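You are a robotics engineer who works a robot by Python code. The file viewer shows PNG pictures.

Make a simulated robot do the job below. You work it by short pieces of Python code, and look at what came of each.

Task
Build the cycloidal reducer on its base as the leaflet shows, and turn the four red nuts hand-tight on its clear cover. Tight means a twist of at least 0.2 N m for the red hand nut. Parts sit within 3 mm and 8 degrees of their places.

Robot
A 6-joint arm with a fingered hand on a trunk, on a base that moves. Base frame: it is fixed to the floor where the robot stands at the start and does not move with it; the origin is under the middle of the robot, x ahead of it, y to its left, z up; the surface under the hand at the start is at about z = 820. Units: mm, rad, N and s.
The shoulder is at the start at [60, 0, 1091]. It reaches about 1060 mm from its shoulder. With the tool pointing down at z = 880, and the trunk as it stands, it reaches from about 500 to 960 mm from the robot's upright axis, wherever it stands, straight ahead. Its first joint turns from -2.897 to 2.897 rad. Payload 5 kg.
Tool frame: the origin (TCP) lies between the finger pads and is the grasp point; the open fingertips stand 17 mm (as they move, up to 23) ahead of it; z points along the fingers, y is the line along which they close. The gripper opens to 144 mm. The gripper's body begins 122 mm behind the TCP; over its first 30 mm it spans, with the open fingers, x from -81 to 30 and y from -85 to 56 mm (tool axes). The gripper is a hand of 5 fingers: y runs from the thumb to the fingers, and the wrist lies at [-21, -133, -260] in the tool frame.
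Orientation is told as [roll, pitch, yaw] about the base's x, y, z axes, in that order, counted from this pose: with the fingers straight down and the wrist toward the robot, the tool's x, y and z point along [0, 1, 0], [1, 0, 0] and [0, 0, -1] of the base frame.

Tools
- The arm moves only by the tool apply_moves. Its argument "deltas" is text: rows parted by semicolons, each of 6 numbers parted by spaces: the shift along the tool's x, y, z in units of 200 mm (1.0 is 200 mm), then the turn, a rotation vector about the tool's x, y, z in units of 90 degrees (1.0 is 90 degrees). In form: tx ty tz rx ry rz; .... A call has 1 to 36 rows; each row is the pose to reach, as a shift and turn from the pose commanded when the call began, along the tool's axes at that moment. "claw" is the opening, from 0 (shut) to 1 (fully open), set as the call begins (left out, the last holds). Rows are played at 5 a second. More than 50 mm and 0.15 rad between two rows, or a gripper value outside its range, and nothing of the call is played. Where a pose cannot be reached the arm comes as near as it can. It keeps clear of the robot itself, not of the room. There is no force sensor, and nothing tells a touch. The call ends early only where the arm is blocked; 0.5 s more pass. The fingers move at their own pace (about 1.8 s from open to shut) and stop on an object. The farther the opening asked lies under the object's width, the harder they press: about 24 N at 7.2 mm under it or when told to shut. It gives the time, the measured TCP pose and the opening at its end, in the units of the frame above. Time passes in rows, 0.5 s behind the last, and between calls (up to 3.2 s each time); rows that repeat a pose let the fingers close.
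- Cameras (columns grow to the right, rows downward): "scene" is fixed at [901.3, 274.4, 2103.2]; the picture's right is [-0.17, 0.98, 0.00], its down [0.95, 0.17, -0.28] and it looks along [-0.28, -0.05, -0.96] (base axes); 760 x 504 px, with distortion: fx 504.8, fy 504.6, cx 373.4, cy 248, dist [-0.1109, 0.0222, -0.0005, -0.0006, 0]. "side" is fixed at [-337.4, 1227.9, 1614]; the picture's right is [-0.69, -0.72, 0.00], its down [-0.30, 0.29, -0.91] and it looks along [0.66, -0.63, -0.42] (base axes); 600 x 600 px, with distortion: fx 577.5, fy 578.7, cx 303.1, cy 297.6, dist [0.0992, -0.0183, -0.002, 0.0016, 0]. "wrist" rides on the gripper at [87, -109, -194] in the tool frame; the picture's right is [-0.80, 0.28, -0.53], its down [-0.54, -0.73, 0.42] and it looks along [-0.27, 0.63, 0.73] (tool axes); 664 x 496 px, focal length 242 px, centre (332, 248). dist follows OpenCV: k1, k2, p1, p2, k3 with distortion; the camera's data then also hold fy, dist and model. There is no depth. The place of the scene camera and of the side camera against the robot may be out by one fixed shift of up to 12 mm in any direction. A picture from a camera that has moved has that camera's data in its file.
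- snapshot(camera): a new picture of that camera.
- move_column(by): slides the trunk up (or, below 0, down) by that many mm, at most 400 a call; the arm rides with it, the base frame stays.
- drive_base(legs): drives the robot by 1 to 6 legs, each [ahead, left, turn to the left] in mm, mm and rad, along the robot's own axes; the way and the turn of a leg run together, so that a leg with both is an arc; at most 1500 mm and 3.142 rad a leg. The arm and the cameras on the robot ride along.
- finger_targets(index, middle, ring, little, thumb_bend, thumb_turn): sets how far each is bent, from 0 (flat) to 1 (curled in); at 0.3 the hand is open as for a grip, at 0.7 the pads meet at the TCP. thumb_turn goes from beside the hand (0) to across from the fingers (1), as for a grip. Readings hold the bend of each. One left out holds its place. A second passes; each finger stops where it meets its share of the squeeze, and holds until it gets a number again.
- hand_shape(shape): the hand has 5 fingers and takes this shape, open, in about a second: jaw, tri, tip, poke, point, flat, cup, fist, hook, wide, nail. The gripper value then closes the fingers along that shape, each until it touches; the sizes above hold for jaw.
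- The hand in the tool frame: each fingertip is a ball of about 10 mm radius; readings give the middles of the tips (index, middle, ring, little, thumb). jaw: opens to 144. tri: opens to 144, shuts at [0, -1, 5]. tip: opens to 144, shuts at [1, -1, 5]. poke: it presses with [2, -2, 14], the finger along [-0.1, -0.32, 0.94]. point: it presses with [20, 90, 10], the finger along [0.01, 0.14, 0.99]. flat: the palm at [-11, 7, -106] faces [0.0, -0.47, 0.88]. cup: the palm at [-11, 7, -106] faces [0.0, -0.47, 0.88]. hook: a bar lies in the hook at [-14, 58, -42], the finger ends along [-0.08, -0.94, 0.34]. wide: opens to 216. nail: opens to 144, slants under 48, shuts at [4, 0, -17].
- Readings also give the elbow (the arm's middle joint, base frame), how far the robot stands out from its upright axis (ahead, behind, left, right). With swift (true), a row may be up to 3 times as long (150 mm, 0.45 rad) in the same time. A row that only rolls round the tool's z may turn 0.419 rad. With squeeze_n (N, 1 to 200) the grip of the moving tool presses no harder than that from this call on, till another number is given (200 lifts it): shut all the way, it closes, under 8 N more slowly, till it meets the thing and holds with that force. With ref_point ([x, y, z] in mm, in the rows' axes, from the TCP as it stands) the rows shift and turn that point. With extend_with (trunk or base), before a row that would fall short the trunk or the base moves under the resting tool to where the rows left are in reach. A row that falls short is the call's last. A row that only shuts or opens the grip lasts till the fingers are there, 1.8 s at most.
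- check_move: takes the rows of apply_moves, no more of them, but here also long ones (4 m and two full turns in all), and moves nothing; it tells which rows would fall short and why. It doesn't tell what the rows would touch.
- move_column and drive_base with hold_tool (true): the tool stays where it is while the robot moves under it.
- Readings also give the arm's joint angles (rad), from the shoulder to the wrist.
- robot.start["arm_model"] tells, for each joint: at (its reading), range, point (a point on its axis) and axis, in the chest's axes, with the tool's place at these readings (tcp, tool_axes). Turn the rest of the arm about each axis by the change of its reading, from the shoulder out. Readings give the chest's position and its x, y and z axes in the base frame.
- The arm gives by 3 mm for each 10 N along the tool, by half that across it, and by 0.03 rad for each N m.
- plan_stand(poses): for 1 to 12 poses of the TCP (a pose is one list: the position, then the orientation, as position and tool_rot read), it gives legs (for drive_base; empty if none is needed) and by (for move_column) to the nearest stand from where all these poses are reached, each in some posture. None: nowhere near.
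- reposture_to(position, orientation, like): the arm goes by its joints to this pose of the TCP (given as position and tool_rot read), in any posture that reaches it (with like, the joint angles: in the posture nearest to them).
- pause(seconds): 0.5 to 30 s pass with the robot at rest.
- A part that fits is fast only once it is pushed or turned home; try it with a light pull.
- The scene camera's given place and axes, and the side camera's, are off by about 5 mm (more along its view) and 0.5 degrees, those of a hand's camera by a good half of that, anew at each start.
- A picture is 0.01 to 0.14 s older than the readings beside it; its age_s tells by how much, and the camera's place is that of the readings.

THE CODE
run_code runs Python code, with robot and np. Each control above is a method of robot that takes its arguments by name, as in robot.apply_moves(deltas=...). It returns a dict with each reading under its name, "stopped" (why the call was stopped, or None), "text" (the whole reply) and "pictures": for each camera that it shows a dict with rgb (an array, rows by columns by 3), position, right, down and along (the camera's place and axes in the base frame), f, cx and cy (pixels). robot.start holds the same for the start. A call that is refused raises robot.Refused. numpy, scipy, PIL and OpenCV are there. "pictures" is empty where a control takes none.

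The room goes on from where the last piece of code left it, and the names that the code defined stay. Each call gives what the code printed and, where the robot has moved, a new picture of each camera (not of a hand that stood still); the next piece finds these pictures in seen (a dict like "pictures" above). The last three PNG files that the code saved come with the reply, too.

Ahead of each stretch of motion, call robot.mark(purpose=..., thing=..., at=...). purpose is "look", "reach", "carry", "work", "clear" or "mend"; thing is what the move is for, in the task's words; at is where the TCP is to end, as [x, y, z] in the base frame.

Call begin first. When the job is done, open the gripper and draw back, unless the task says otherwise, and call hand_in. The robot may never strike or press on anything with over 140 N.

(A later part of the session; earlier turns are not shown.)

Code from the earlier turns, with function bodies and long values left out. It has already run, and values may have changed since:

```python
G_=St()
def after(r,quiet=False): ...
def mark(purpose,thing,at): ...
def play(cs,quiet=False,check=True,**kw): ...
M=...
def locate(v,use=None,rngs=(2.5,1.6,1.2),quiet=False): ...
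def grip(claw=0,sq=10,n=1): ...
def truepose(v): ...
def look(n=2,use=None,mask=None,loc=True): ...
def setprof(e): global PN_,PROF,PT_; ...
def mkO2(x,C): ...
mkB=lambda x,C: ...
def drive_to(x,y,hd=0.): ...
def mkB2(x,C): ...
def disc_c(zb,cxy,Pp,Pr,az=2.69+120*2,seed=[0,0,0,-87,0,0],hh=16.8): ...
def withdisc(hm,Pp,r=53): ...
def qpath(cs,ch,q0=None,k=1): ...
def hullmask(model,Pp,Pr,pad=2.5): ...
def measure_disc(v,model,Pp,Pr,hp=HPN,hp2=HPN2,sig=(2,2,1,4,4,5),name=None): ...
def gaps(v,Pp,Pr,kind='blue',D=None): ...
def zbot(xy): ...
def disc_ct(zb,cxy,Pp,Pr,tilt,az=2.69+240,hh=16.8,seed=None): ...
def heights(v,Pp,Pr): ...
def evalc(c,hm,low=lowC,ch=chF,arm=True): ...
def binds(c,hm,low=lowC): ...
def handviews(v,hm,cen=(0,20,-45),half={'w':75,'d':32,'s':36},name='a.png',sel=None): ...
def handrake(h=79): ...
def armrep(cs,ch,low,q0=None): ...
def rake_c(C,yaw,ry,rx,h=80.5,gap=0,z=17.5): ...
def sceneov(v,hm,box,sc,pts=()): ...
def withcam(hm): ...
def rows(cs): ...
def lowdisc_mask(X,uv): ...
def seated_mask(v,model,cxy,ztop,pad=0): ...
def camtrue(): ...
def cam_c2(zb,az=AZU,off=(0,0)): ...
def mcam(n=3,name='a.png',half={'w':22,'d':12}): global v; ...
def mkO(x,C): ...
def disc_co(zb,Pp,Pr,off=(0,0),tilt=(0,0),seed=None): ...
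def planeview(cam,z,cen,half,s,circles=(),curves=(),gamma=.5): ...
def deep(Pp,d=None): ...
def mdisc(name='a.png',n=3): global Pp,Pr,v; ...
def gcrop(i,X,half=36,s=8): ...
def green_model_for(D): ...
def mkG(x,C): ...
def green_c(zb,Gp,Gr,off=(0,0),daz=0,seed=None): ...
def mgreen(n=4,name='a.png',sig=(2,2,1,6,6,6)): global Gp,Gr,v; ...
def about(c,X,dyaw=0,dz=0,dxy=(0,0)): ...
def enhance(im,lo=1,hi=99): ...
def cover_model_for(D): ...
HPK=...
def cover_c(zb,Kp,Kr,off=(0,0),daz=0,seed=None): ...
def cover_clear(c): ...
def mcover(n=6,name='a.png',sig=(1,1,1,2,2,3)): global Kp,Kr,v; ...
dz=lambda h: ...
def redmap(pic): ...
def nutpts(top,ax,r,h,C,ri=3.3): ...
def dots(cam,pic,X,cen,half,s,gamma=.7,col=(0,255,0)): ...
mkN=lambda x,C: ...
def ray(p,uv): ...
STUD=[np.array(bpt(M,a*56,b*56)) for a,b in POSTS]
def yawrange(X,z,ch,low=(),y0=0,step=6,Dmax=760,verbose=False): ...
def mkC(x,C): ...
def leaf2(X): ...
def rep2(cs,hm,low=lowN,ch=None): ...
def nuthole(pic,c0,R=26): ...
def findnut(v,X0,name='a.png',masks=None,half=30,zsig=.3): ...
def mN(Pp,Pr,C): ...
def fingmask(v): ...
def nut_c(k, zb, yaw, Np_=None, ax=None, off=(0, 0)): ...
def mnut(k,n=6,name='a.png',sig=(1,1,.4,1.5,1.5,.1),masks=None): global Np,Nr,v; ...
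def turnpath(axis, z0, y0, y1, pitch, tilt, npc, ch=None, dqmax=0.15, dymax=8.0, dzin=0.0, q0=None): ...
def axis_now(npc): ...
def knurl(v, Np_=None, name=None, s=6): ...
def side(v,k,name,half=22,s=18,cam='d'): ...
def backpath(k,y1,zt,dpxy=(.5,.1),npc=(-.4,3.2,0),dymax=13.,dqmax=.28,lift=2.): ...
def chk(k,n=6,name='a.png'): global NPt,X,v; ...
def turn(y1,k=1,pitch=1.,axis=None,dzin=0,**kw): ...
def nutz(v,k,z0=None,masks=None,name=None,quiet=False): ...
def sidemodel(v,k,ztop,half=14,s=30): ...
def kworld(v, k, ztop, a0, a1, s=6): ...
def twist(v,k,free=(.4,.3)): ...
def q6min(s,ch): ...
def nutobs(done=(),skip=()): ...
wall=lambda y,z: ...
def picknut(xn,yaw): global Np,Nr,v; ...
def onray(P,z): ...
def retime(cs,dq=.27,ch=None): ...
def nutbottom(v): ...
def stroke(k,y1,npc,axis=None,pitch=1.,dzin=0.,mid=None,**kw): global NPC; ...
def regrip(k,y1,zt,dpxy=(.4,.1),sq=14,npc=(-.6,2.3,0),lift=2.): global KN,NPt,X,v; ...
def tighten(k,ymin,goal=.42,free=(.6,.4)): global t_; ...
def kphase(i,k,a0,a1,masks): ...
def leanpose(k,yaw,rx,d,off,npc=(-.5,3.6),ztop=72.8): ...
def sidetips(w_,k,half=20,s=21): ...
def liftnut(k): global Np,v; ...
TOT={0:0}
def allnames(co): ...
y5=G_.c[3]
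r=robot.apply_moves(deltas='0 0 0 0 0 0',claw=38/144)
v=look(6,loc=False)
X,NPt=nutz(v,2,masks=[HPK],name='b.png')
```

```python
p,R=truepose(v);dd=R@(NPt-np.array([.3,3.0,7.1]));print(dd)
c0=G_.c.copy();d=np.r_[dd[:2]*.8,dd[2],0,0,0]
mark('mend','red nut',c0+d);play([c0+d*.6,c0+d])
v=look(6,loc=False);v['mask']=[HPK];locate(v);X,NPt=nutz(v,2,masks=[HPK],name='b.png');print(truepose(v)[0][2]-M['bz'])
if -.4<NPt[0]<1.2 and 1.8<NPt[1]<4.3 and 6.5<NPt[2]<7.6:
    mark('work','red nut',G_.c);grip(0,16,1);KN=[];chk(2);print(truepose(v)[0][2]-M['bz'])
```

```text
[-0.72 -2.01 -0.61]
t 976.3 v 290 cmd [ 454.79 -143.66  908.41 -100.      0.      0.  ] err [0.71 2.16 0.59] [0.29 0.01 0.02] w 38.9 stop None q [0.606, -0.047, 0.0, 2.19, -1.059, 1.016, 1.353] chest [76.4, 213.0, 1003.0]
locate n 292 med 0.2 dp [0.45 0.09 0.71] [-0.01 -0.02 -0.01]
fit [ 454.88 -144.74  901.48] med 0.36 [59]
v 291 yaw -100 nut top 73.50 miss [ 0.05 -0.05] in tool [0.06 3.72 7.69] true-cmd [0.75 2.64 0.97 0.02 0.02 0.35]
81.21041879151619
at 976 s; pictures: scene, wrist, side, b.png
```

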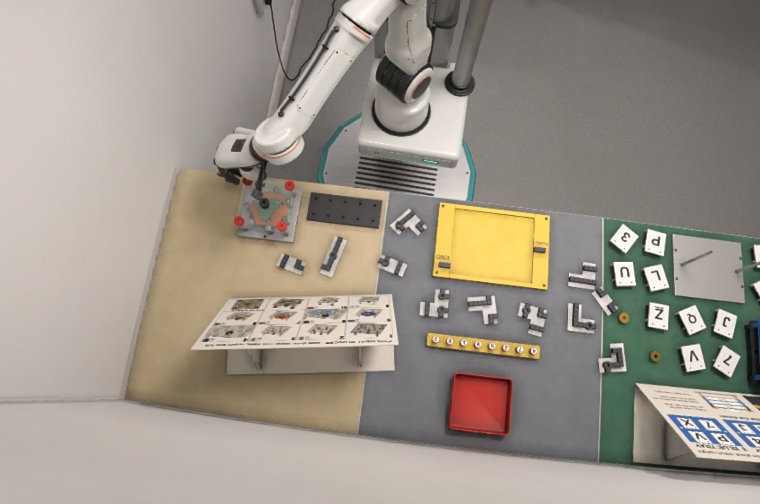

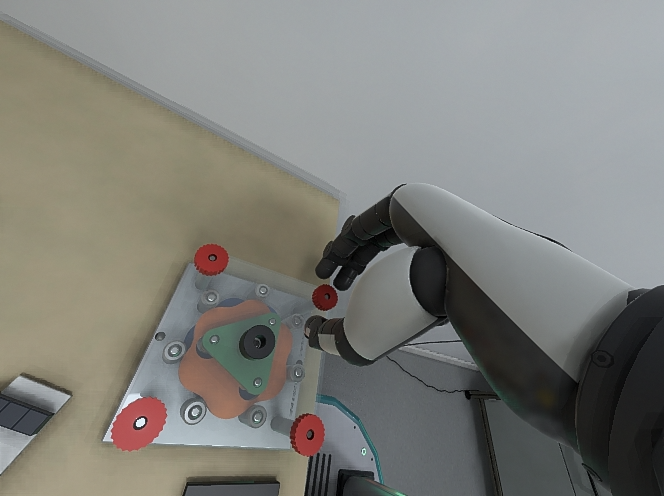

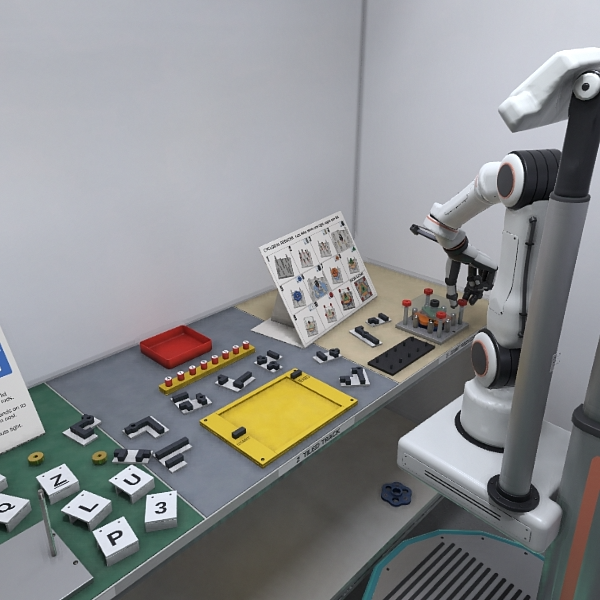

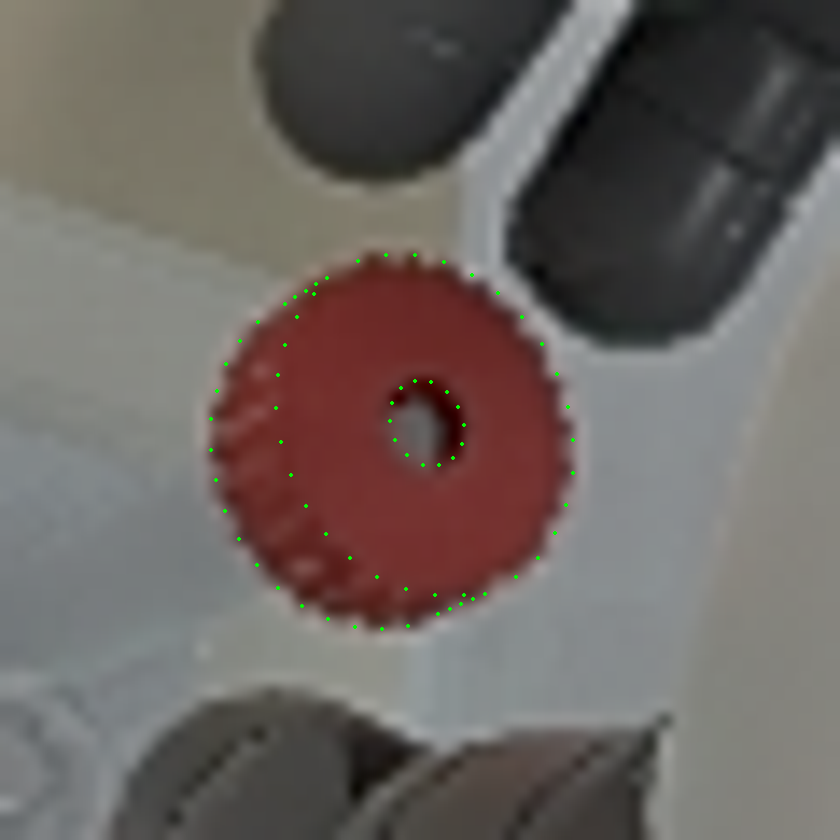

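```python
c0=G_.c.copy();d=np.r_[-.1,.3,1.3,0,0,0]
mark('mend','red nut',c0+d);play([c0+d])
v=look(6,loc=False);v['mask']=[HPK];locate(v);X,NPt=nutz(v,2,masks=[HPK],name='b.png');print(truepose(v)[0][2]-M['bz'])
if -.5<NPt[0]<1.3 and 1.2<NPt[1]<4.4 and 6.5<NPt[2]<8.1:
    mark('work','red nut',G_.c);grip(0,14,1);KN=[];chk(2);print(truepose(v)[0][2]-M['bz'])
```

```text
t 976.8 v 291 cmd [ 454.69 -143.36  909.71 -100.      0.      0.  ] err [ 0.91  1.66 -0.21] [ 0.28 -0.05 -0.04] w 38.9 stop None q [0.606, -0.047, 0.0, 2.189, -1.059, 1.018, 1.351] chest [76.4, 213.0, 1003.0]
locate n 293 med 0.23 dp [ 0.44 -0.06  0.54] [-0.01 -0.02 -0.  ]
fit [ 454.83 -144.79  901.21] med 0.33 [58]
v 292 yaw -100 nut top 73.33 miss [ 0.05 -0.05] in tool [-0.07  3.46  8.12] true-cmd [ 0.94  2.06 -0.06 -0.01  0.01  0.34]
81.47591668807024
at 977 s; pictures: scene, wrist, side, b.png
```

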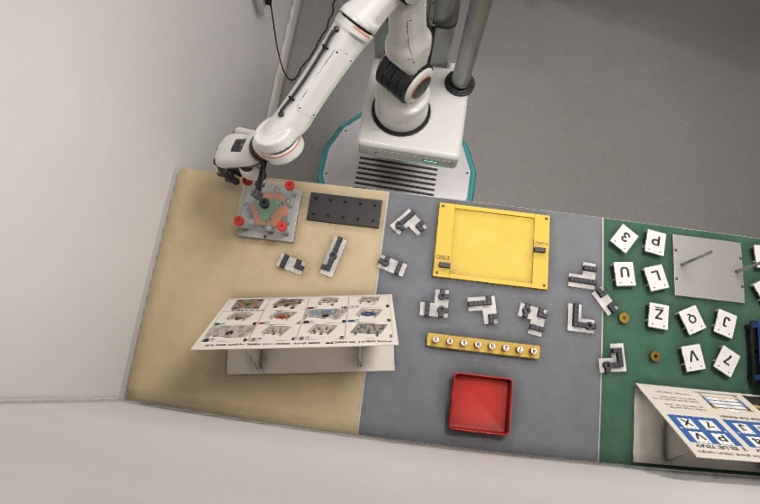

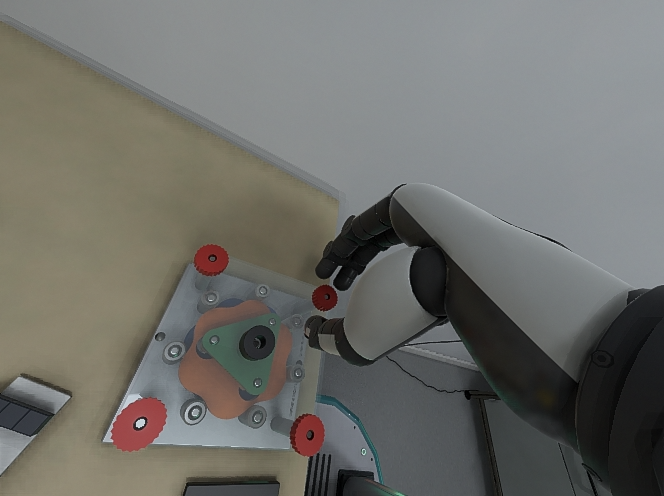

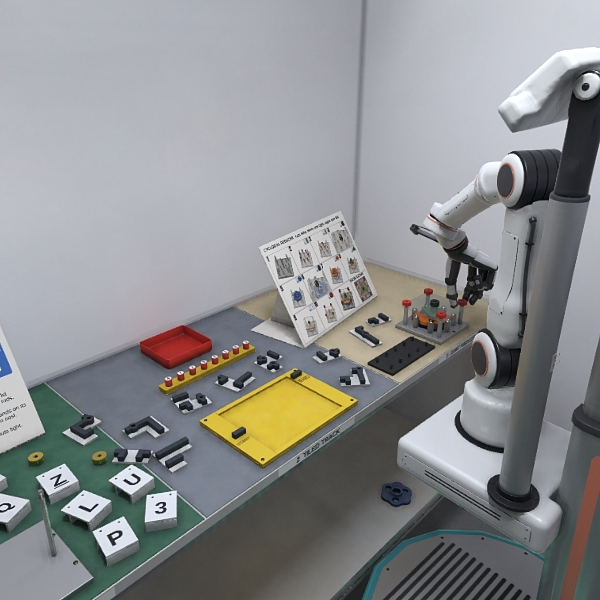

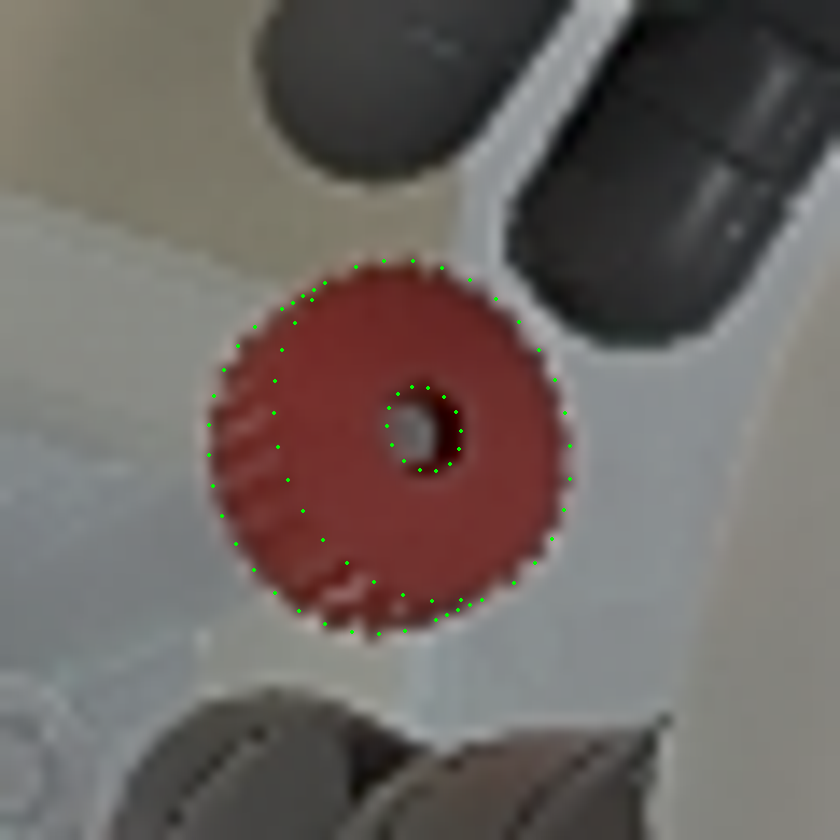

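```python
mark('work','red nut',G_.c);grip(0,13,1);KN=[];chk(2);print(truepose(v)[0][2]-M['bz'])
```

```text
t 978.5 v 292 cmd [ 454.69 -143.36  909.71 -100.      0.      0.  ] err [-0.29  0.26 -0.91] [ 0.23 -0.04  0.08] w 9.7 stop None q [0.606, -0.047, 0.0, 2.189, -1.063, 1.018, 1.354] chest [76.5, 212.9, 1003.0]
[11.8, 13.3, 5.5] [-0.7, -16.9, 4.6]
locate n 294 med 0.19 dp [0.77 0.49 0.87] [-0.   -0.02 -0.  ]
fit [ 454.85 -144.6   901.52] med 0.21 [32]
v 293 yaw -100 nut top 73.43 miss [-0.03  0.04] in tool [-0.56  3.06  8.18] true-cmd [1.26 1.69 0.08 0.04 0.1  0.23]
[[11.8, 13.3, 5.5], [-12.5, 14.7, 4.9]] [-0.7, -16.9, 4.6] [0.68, 0.68, 0.98, 0.99, 0.66, 1.0]
81.61641589171893
at 982 s; pictures: scene, wrist, side, a.png, c.png
```

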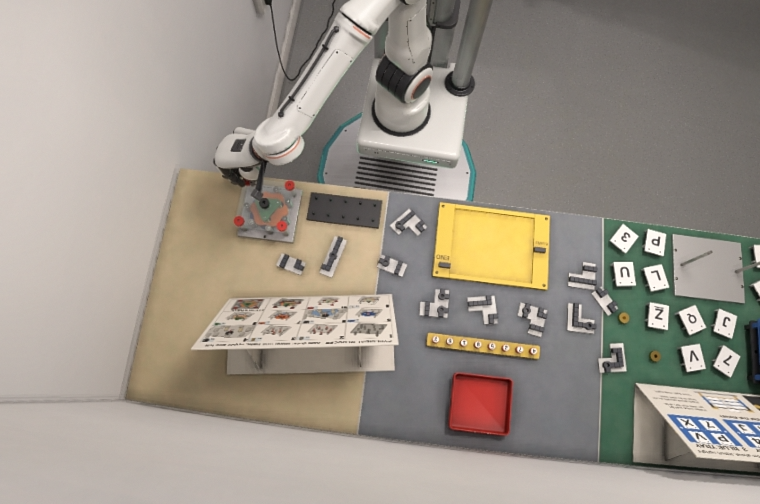

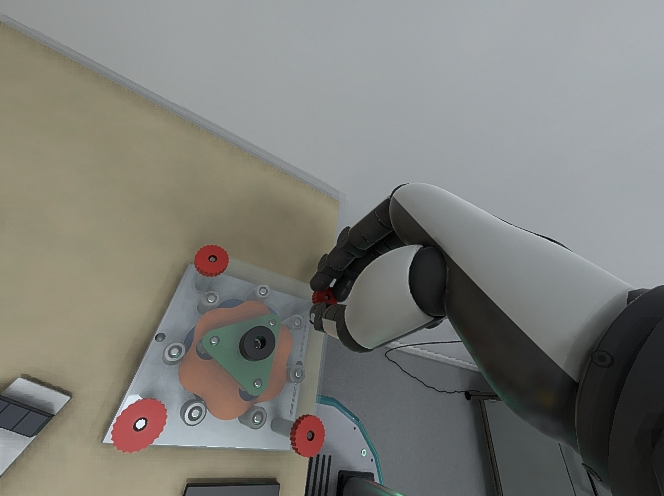

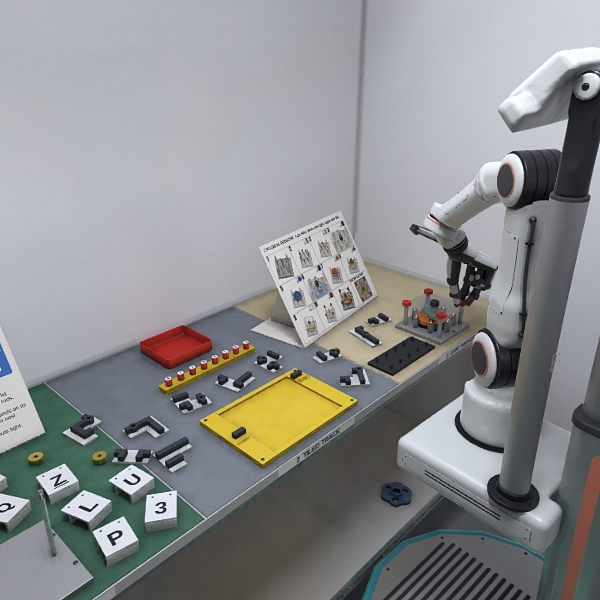

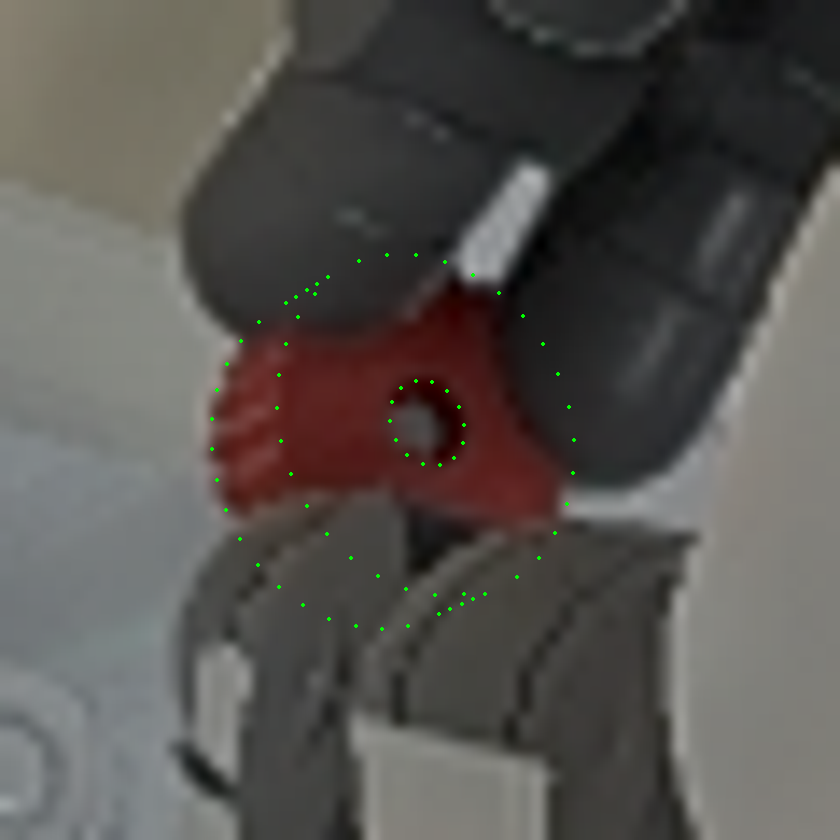

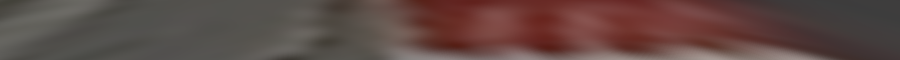

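```python
NPC=np.array([-.4,2.6,7.5]);y5=G_.c[3]
turn(-195,k=2,pitch=.8,axis=STUD[2]-[.9,.9],dzin=-.3);t_=twist(v,2,(.9,.9));print('total',TOT[2]+y5-G_.c[3],truepose(v)[0][2]-M['bz'])
```

```text
rows 16 q min [ 0.55 -0.05  0.    1.51 -1.1   1.02  1.36] max [ 0.69  0.48  0.    2.19 -1.02  2.18  1.98]
t 986.1 v 293 cmd [ 456.43 -146.56  909.2  -195.      0.      0.  ] err [ 0.47 -0.04 -0.8 ] [ 0.    0.24 -0.39] w 7.6 stop None q [0.688, 0.478, 0.0, 1.51, -1.021, 2.183, 1.988] chest [76.8, 212.5, 1003.0]
locate n 214 med 0.21 dp [ 0.95 -0.34  1.08] [ 0.02 -0.03  0.05]
fit [ 454.95 -144.81  901.02] med 0.35 [28]
v 294 yaw -195 nut top 72.60 miss [-0.09 -0.07] in tool [-1.57  4.11  8.8 ] true-cmd [ 1.97 -0.7   0.36 -0.33  0.07 -0.17]
[[13.4, 8.8, 5.8], [-13.1, 14.3, 6.5]] [0.8, -13.4, 2.7] [0.69, 0.67, 1.0, 1.0, 0.67, 1.0]
lag -0.33 deg -> -0.19 Nm at TCP, side force [-6.  9.] net clockwise twist on the nut -0.21
total 1551.0 81.39042828272375
at 986 s; pictures: scene, wrist, side, a.png, c.png
```

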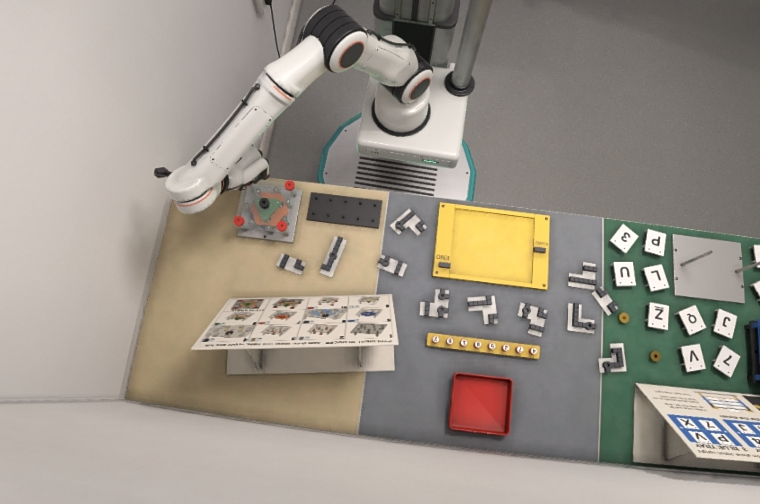

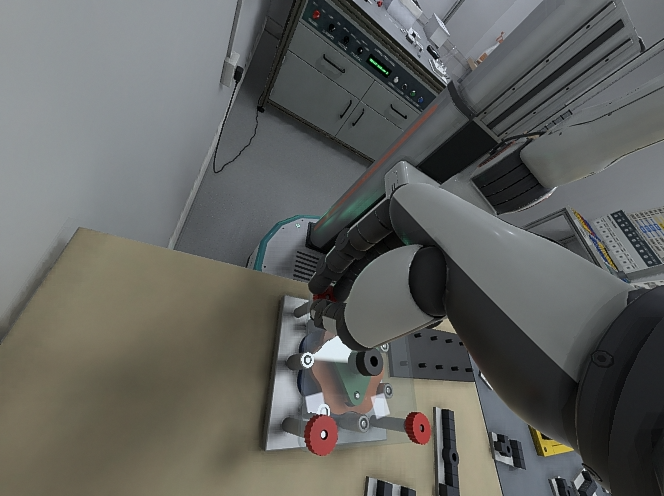

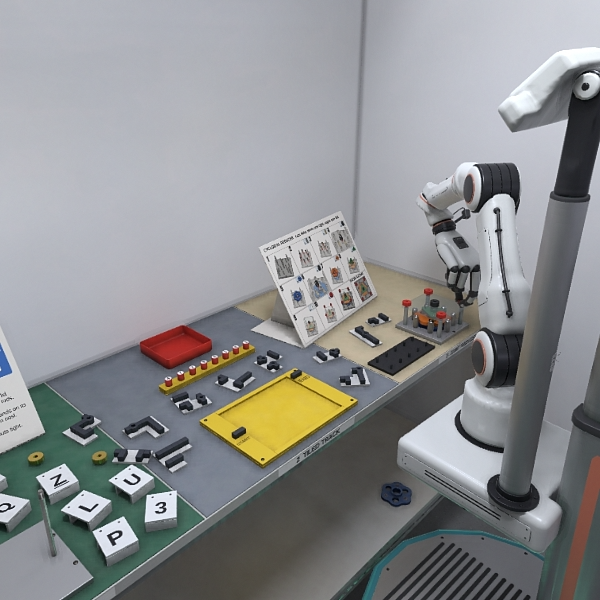

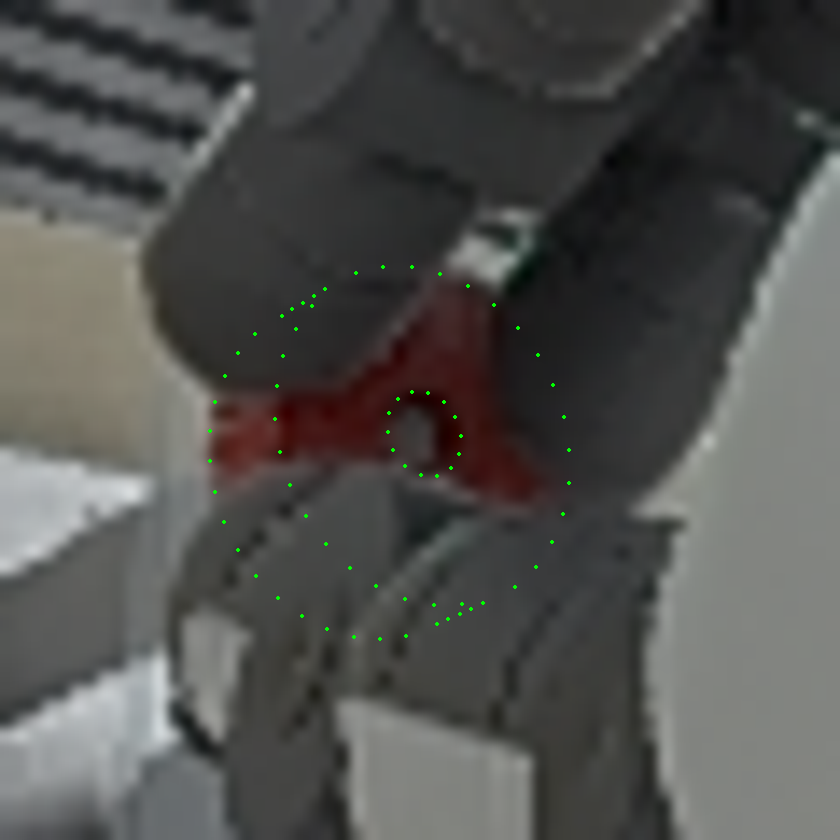

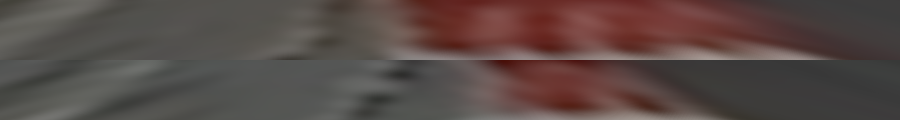

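```python
turn(-226,k=2,pitch=.8);t_=twist(v,2,(.9,.6));print('total',TOT[2]+y5-G_.c[3],truepose(v)[0][2]-M['bz'])
```

```text
rows 8 q min [ 0.69  0.47  0.    1.4  -1.02  2.18  1.98] max [ 0.8   0.55  0.    1.51 -0.86  2.33  2.28]
t 988.1 v 294 cmd [ 455.54 -147.65  909.13 -226.      0.      0.  ] err [ 0.56 -2.75  2.67] [-0.16  0.08  0.24] w 7.5 stop None q [0.805, 0.548, 0.0, 1.395, -0.867, 2.33, 2.278] chest [77.3, 212.1, 1002.7]
locate n 160 med 0.15 dp [-0.09 -0.57  0.1 ] [-0.02 -0.01  0.01]
fit [ 454.73 -144.73  901.2 ] med 0.48 [23]
v 295 yaw -226 nut top 72.88 miss [-0.21 -0.02] in tool [-3.82  5.65 10.01] true-cmd [ 0.38 -3.65  1.96  0.17  0.22  0.1 ]
[[12.5, 3.0, 2.6], [-14.0, 17.9, 7.8]] [-0.6, -10.9, 2.2] [0.72, 0.65, 1.0, 1.0, 0.67, 1.0]
lag 0.17 deg -> 0.10 Nm at TCP, side force [ 3. 24.] net clockwise twist on the nut 0.06
total 1582.0 82.91710726119084
at 988 s; pictures: scene, wrist, side, a.png, c.png
```

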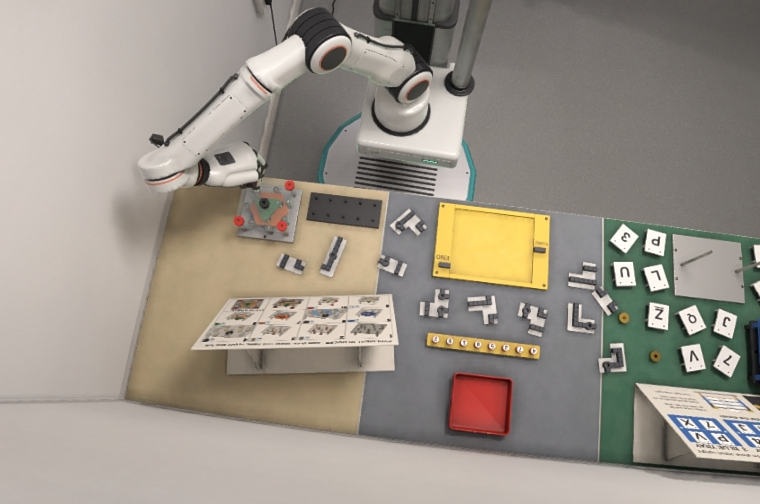

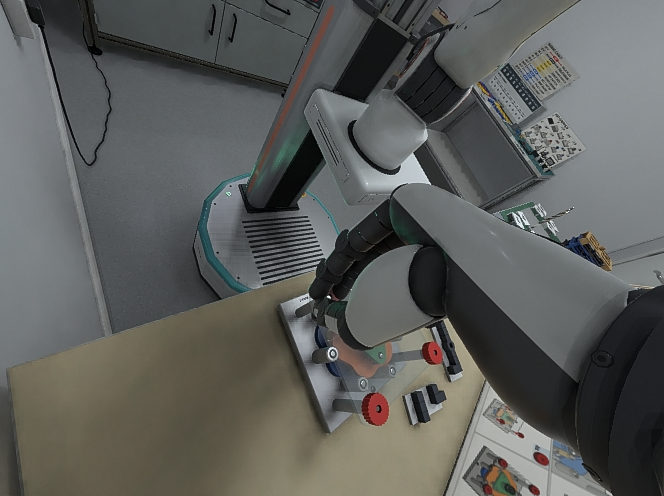

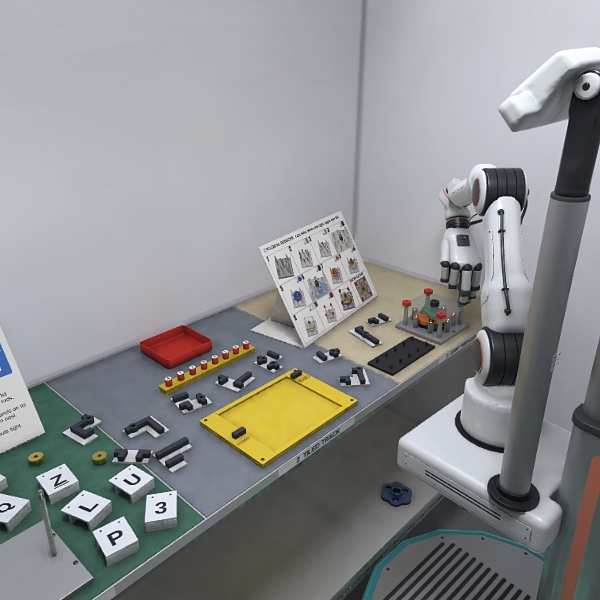

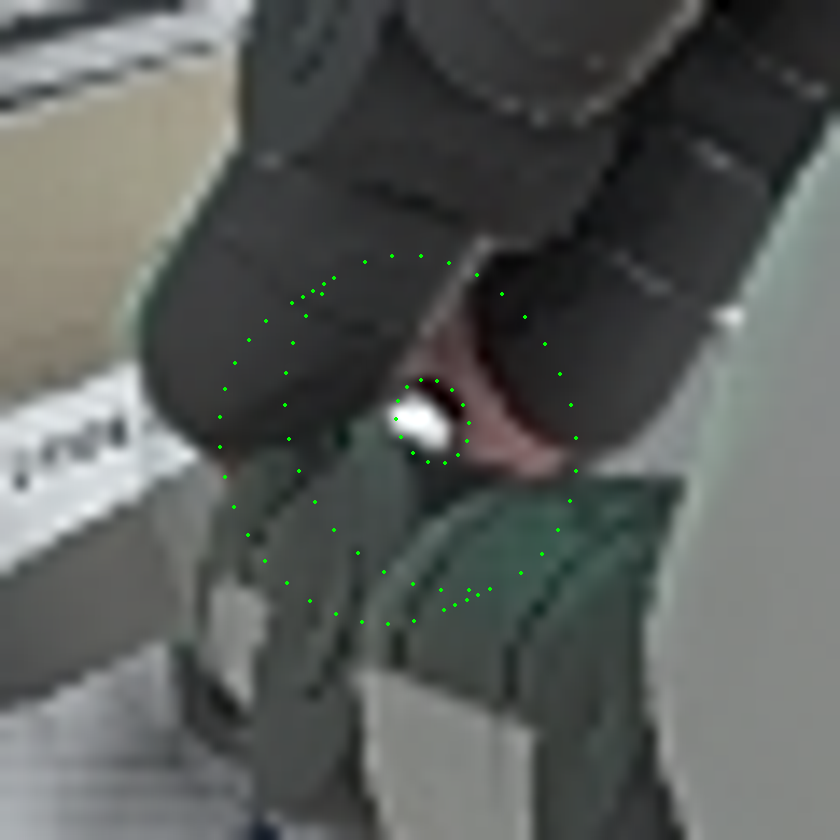

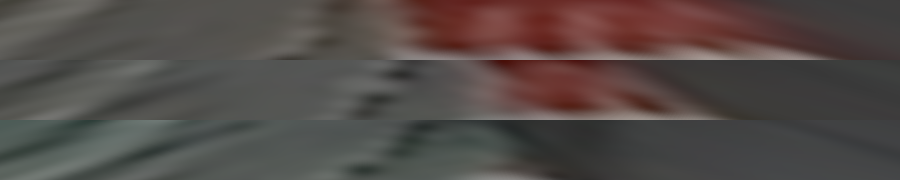

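```python
TOT[2]+=y5-G_.c[3]
mark('mend','red nut',G_.c);r=robot.apply_moves(deltas='0 0 0 0 0 0',claw=38/144);after(r)
v=look(6,loc=False);v['mask']=[HPK];locate(v);X,NPt=nutz(v,2,masks=[HPK],name='b.png');print(truepose(v)[0][2]-M['bz'],G_.st['fingertips'])
```

```text
t 989.8 v 295 cmd [ 455.54 -147.65  909.13 -226.      0.      0.  ] err [ 0.96  0.05 -1.33] [ 0.29  0.12 -0.04] w 37.6 stop None q [0.803, 0.552, 0.0, 1.4, -0.86, 2.332, 2.279] chest [76.7, 212.5, 1003.5]
locate n 163 med 0.18 dp [0.26 0.32 0.48] [-0.01 -0.01  0.01]
fit [ 454.66 -144.61  900.57] med 0.32 [59]
v 296 yaw -226 nut top 72.42 miss [-0.26 -0.03] in tool [0.1  3.58 7.76] true-cmd [ 1.69  0.46 -0.8  -0.03 -0.14 -0.3 ]
80.16350773006263 [[12.2, 28.7, 5.6], [-12.5, 28.6, 6.1], [-35.0, -11.4, -78.8], [-51.7, -12.0, -88.3], [0.1, -30.3, 4.3]]
at 990 s; pictures: scene, wrist, side, b.png
```

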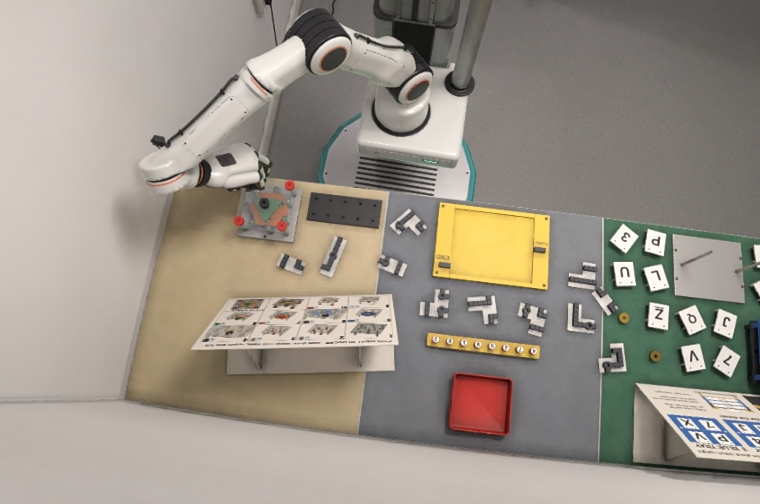

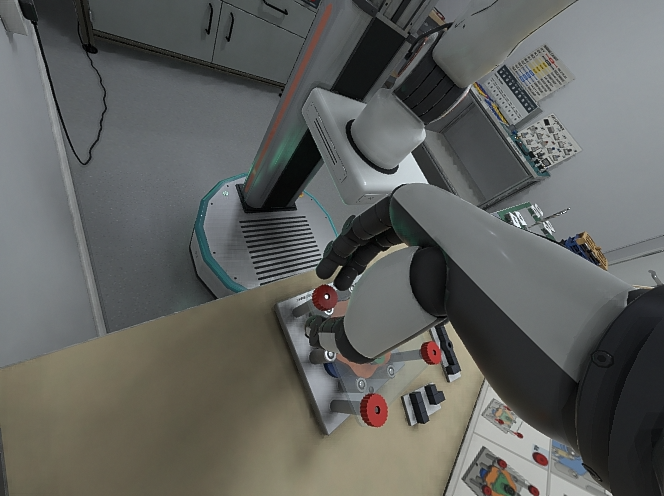

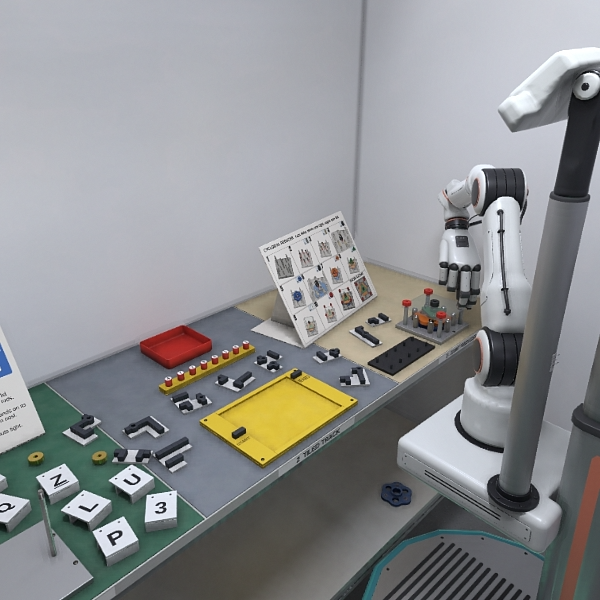

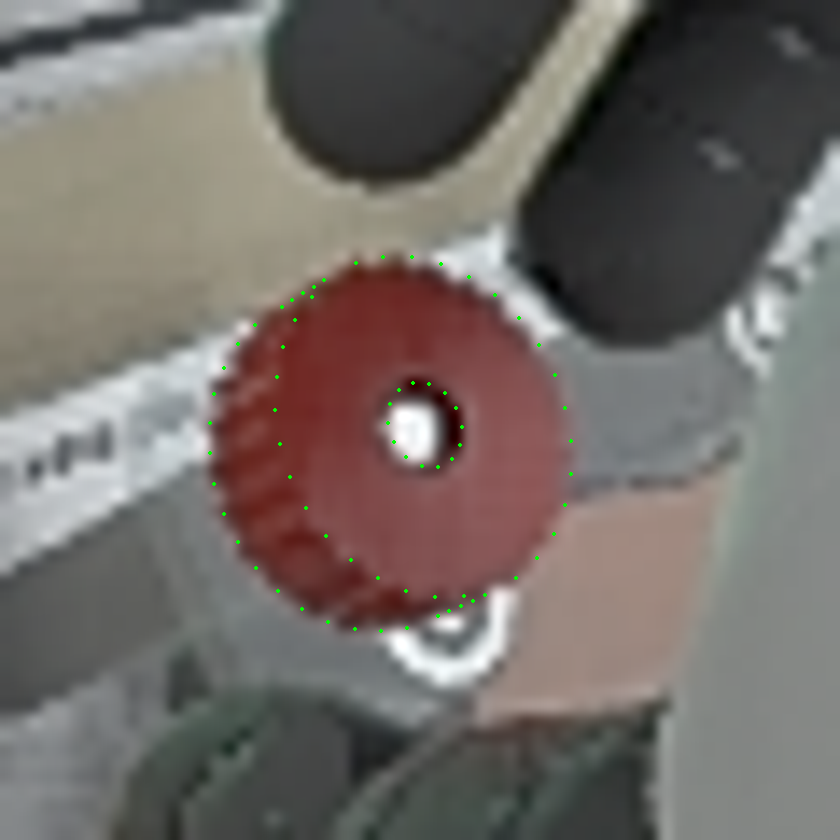

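```python
p,R=truepose(v);dd=R@(np.r_[NPt[:2]-[.4,3.1],0]);c0=G_.c.copy();d=np.r_[dd[:2],-.5,0,0,0]
mark('work','red nut',c0+d);play([c0+d])
grip(0,21,1);KN=[];chk(2);print(truepose(v)[0][2]-M['bz']);t_=twist(v,2,(1.4,.4))
```

```text
t 990.5 v 296 cmd [ 455.43 -147.09  908.63 -226.      0.      0.  ] err [ 0.57 -0.11 -1.13] [ 0.29  0.12 -0.04] w 37.6 stop None q [0.803, 0.55, 0.0, 1.401, -0.859, 2.33, 2.281] chest [76.5, 212.4, 1003.5]
t 991.8 v 296 cmd [ 455.43 -147.09  908.63 -226.      0.      0.  ] err [ 0.97 -0.31 -0.93] [0.24 0.08 0.07] w 11.5 stop None q [0.801, 0.55, 0.0, 1.401, -0.859, 2.328, 2.281] chest [76.6, 212.4, 1003.5]
[12.4, 15.1, 5.2] [0.2, -16.2, 3.7]
locate n 163 med 0.18 dp [0.   0.47 0.53] [-0.   -0.01  0.  ]
fit [ 454.95 -144.7   900.6 ] med 0.43 [41]
v 297 yaw -226 nut top 72.30 miss [0.01 0.  ] in tool [-0.09  3.11  7.93] true-cmd [ 1.62  0.16 -0.24  0.09 -0.11 -0.2 ]
[[12.4, 15.1, 5.2], [-12.6, 14.7, 5.2]] [0.2, -16.2, 3.7] [0.67, 0.68, 0.95, 0.97, 0.67, 1.0]
80.21825978977881
lag 0.09 deg -> 0.05 Nm at TCP, side force [-1.  1.] net clockwise twist on the nut 0.05
at 992 s; pictures: scene, wrist, side, a.png, c.png
```

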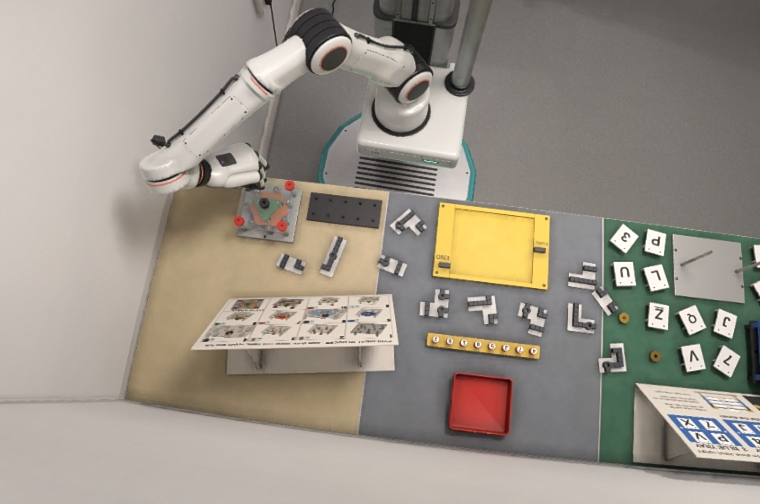

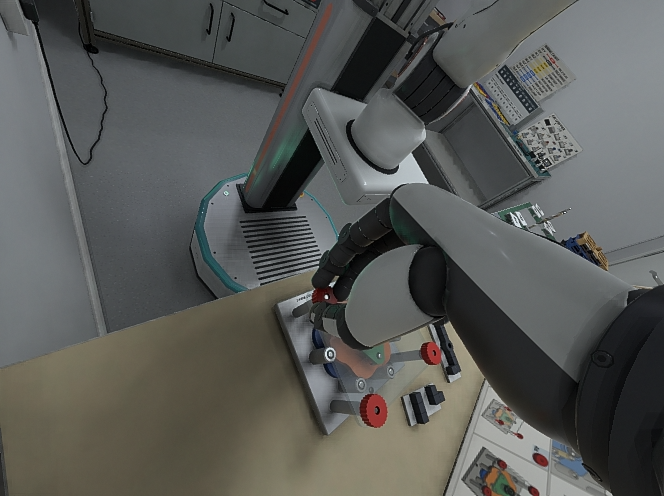

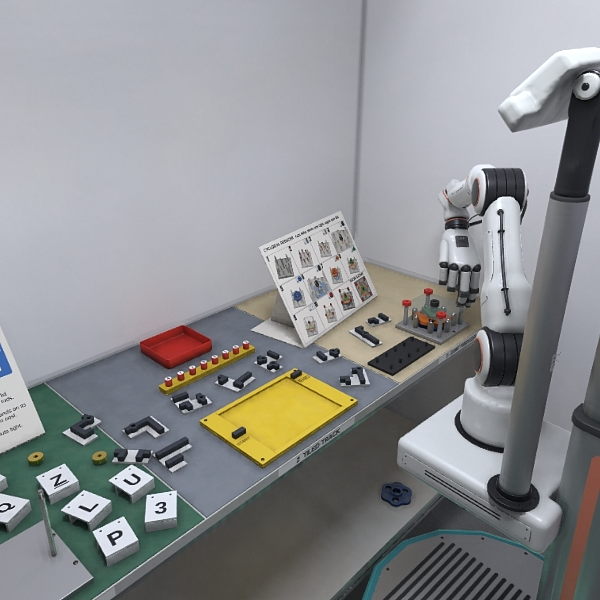

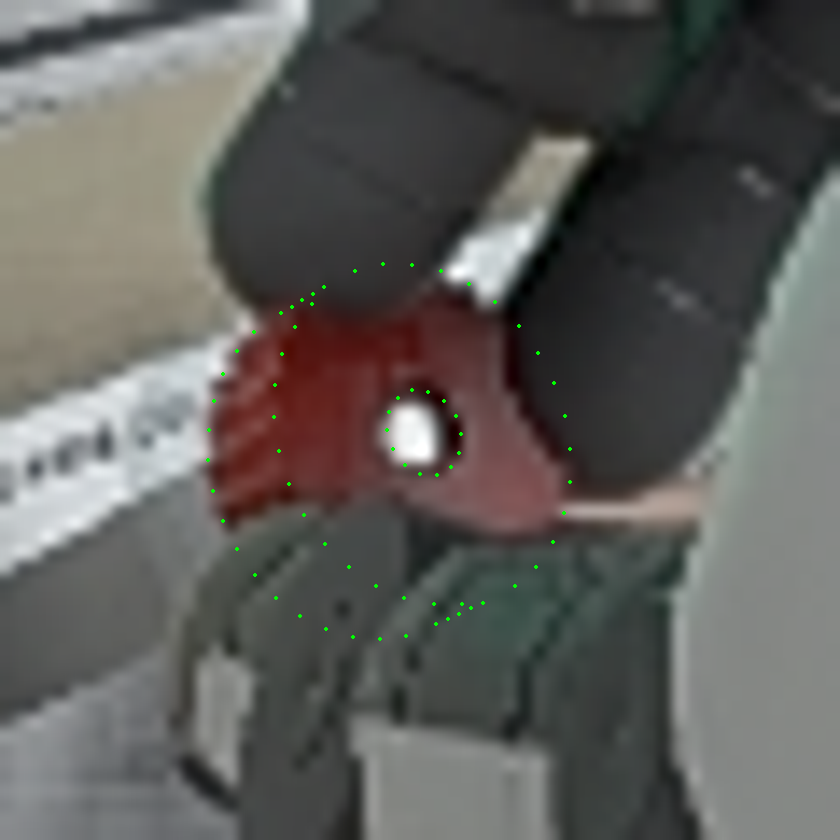

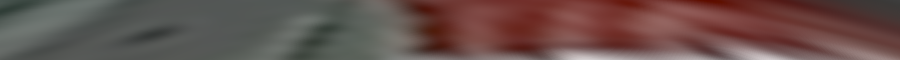

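```python
NPC=np.array([0.,3.3,7.3]);y5=G_.c[3]
turn(-244,k=2,pitch=0.);t_=twist(v,2,(1.2,.4));print('total',TOT[2]+y5-G_.c[3],truepose(v)[0][2]-M['bz'])
```

```text
rows 6 q min [ 0.8   0.55  0.    1.39 -0.86  2.3   2.29] max [ 0.87  0.55  0.    1.4  -0.69  2.32  2.54]
t 993.5 v 297 cmd [ 454.58 -147.68  908.63 -244.      0.      0.  ] err [ 2.72 -1.92  0.17] [0.15 0.08 0.25] w 7.7 stop None q [0.871, 0.557, 0.0, 1.388, -0.695, 2.307, 2.527] chest [77.0, 212.2, 1003.6]
locate n 87 med 0.14 dp [ 0.53 -0.35  0.07] [-0.01 -0.04  0.02]
fit [ 455.   -144.76  900.92] med 0.4 [37]
v 298 yaw -244 nut top 72.54 miss [ 0.1  -0.02] in tool [0.69 5.47 8.72] true-cmd [ 3.48 -1.57  0.79  0.3  -0.1  -0.17]
[[13.6, 14.5, 5.8], [-14.6, 11.9, 3.7]] [-3.9, -12.3, 3.1] [0.67, 0.7, 1.0, 1.0, 0.68, 1.0]
lag 0.30 deg -> 0.18 Nm at TCP, side force [-13.  11.] net clockwise twist on the nut 0.20
total 1600.0 81.2549487372421
at 994 s; pictures: scene, wrist, side, a.png, c.png
```

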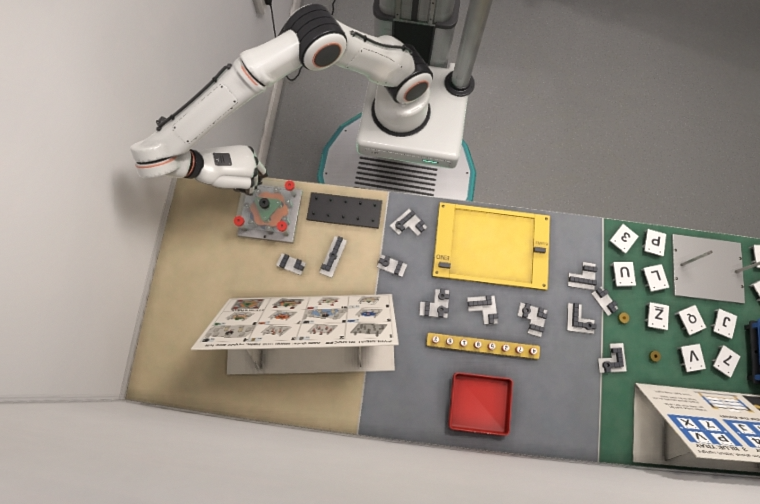

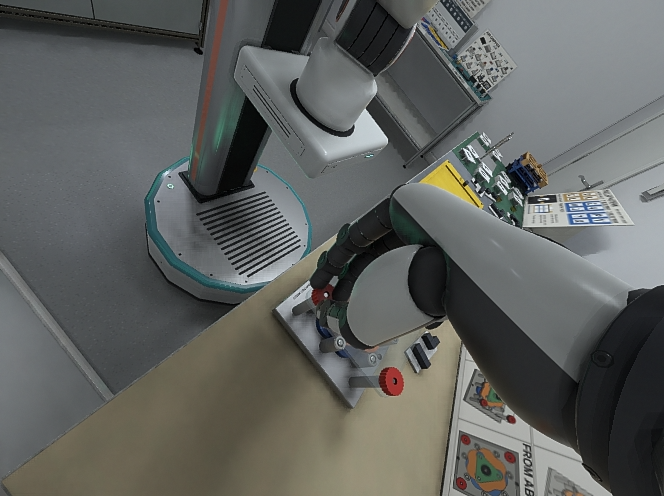

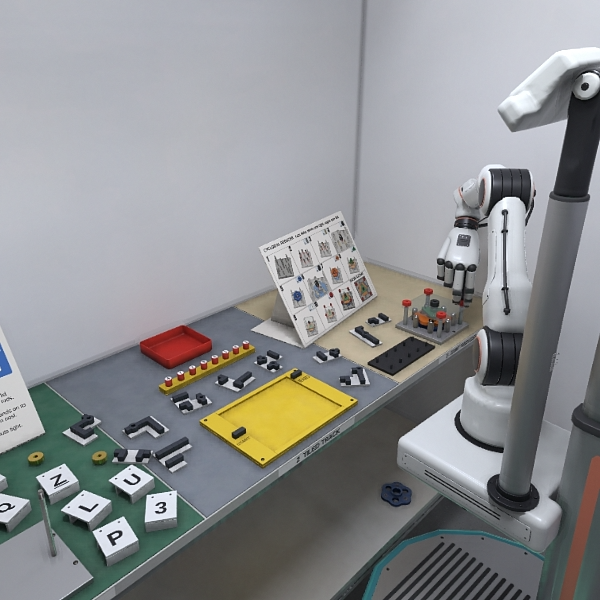

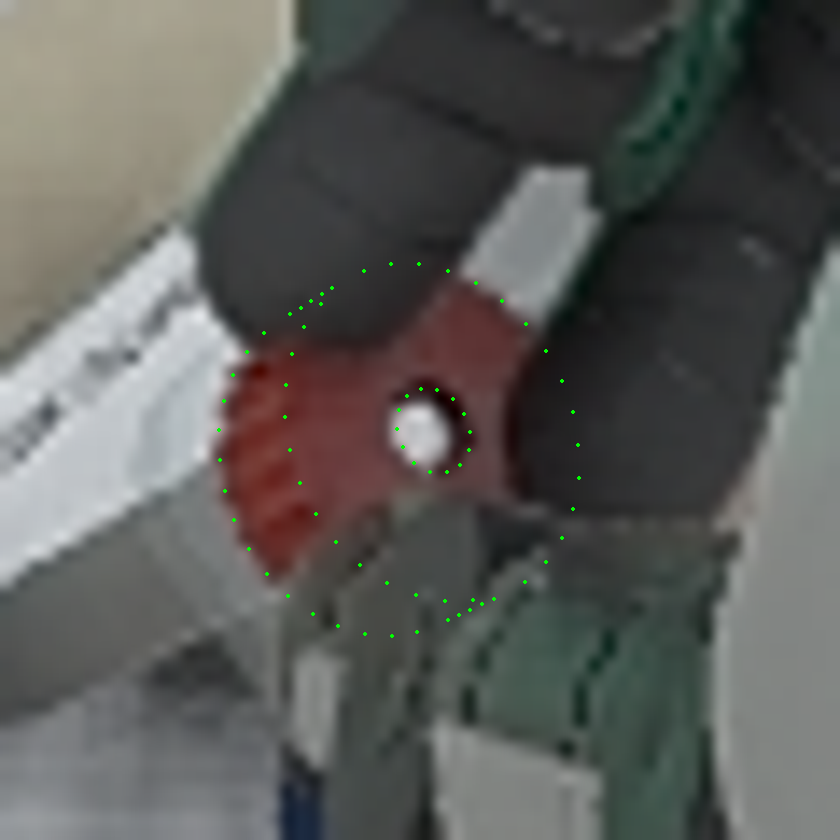

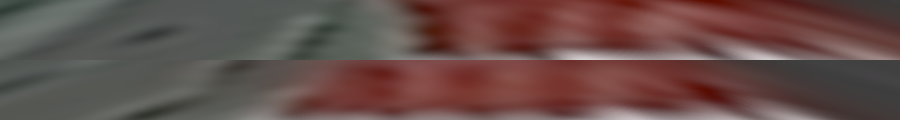

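```python
NPC=np.array([0.,3.8,7.3])
turn(-253,k=2,pitch=0.,dzin=-1.5);t_=twist(v,2,(1.2,.4));print('total',TOT[2]+y5-G_.c[3],truepose(v)[0][2]-M['bz'])
```

```text
rows 4 q min [ 0.87  0.54  0.    1.4  -0.68  2.25  2.54] max [ 0.91  0.55  0.    1.41 -0.58  2.29  2.68]
t 994.8 v 298 cmd [ 454.03 -147.9   907.13 -253.      0.      0.  ] err [ 1.67 -0.9   0.47] [ 0.2  -0.06 -0.2 ] w 7.0 stop None q [0.908, 0.546, 0.0, 1.403, -0.588, 2.26, 2.676] chest [76.6, 212.2, 1003.5]
locate n 120 med 0.11 dp [0.21 0.17 0.63] [-0.01 -0.05  0.09]
fit [ 454.75 -144.46  900.88] med 0.36 [40]
v 299 yaw -253 nut top 72.80 miss [-0.2   0.07] in tool [0.8  4.87 7.99] true-cmd [ 2.87 -1.08  1.82 -0.   -0.17 -0.15]
[[12.7, 13.8, 6.0], [-13.7, 9.1, 3.1]] [-6.9, -9.7, 1.7] [0.68, 0.71, 1.0, 1.0, 0.68, 1.0]
lag -0.00 deg -> -0.00 Nm at TCP, side force [-9.  8.] net clockwise twist on the nut 0.02
total 1609.0 80.7838465401694
at 995 s; pictures: scene, wrist, side, a.png, c.png
```

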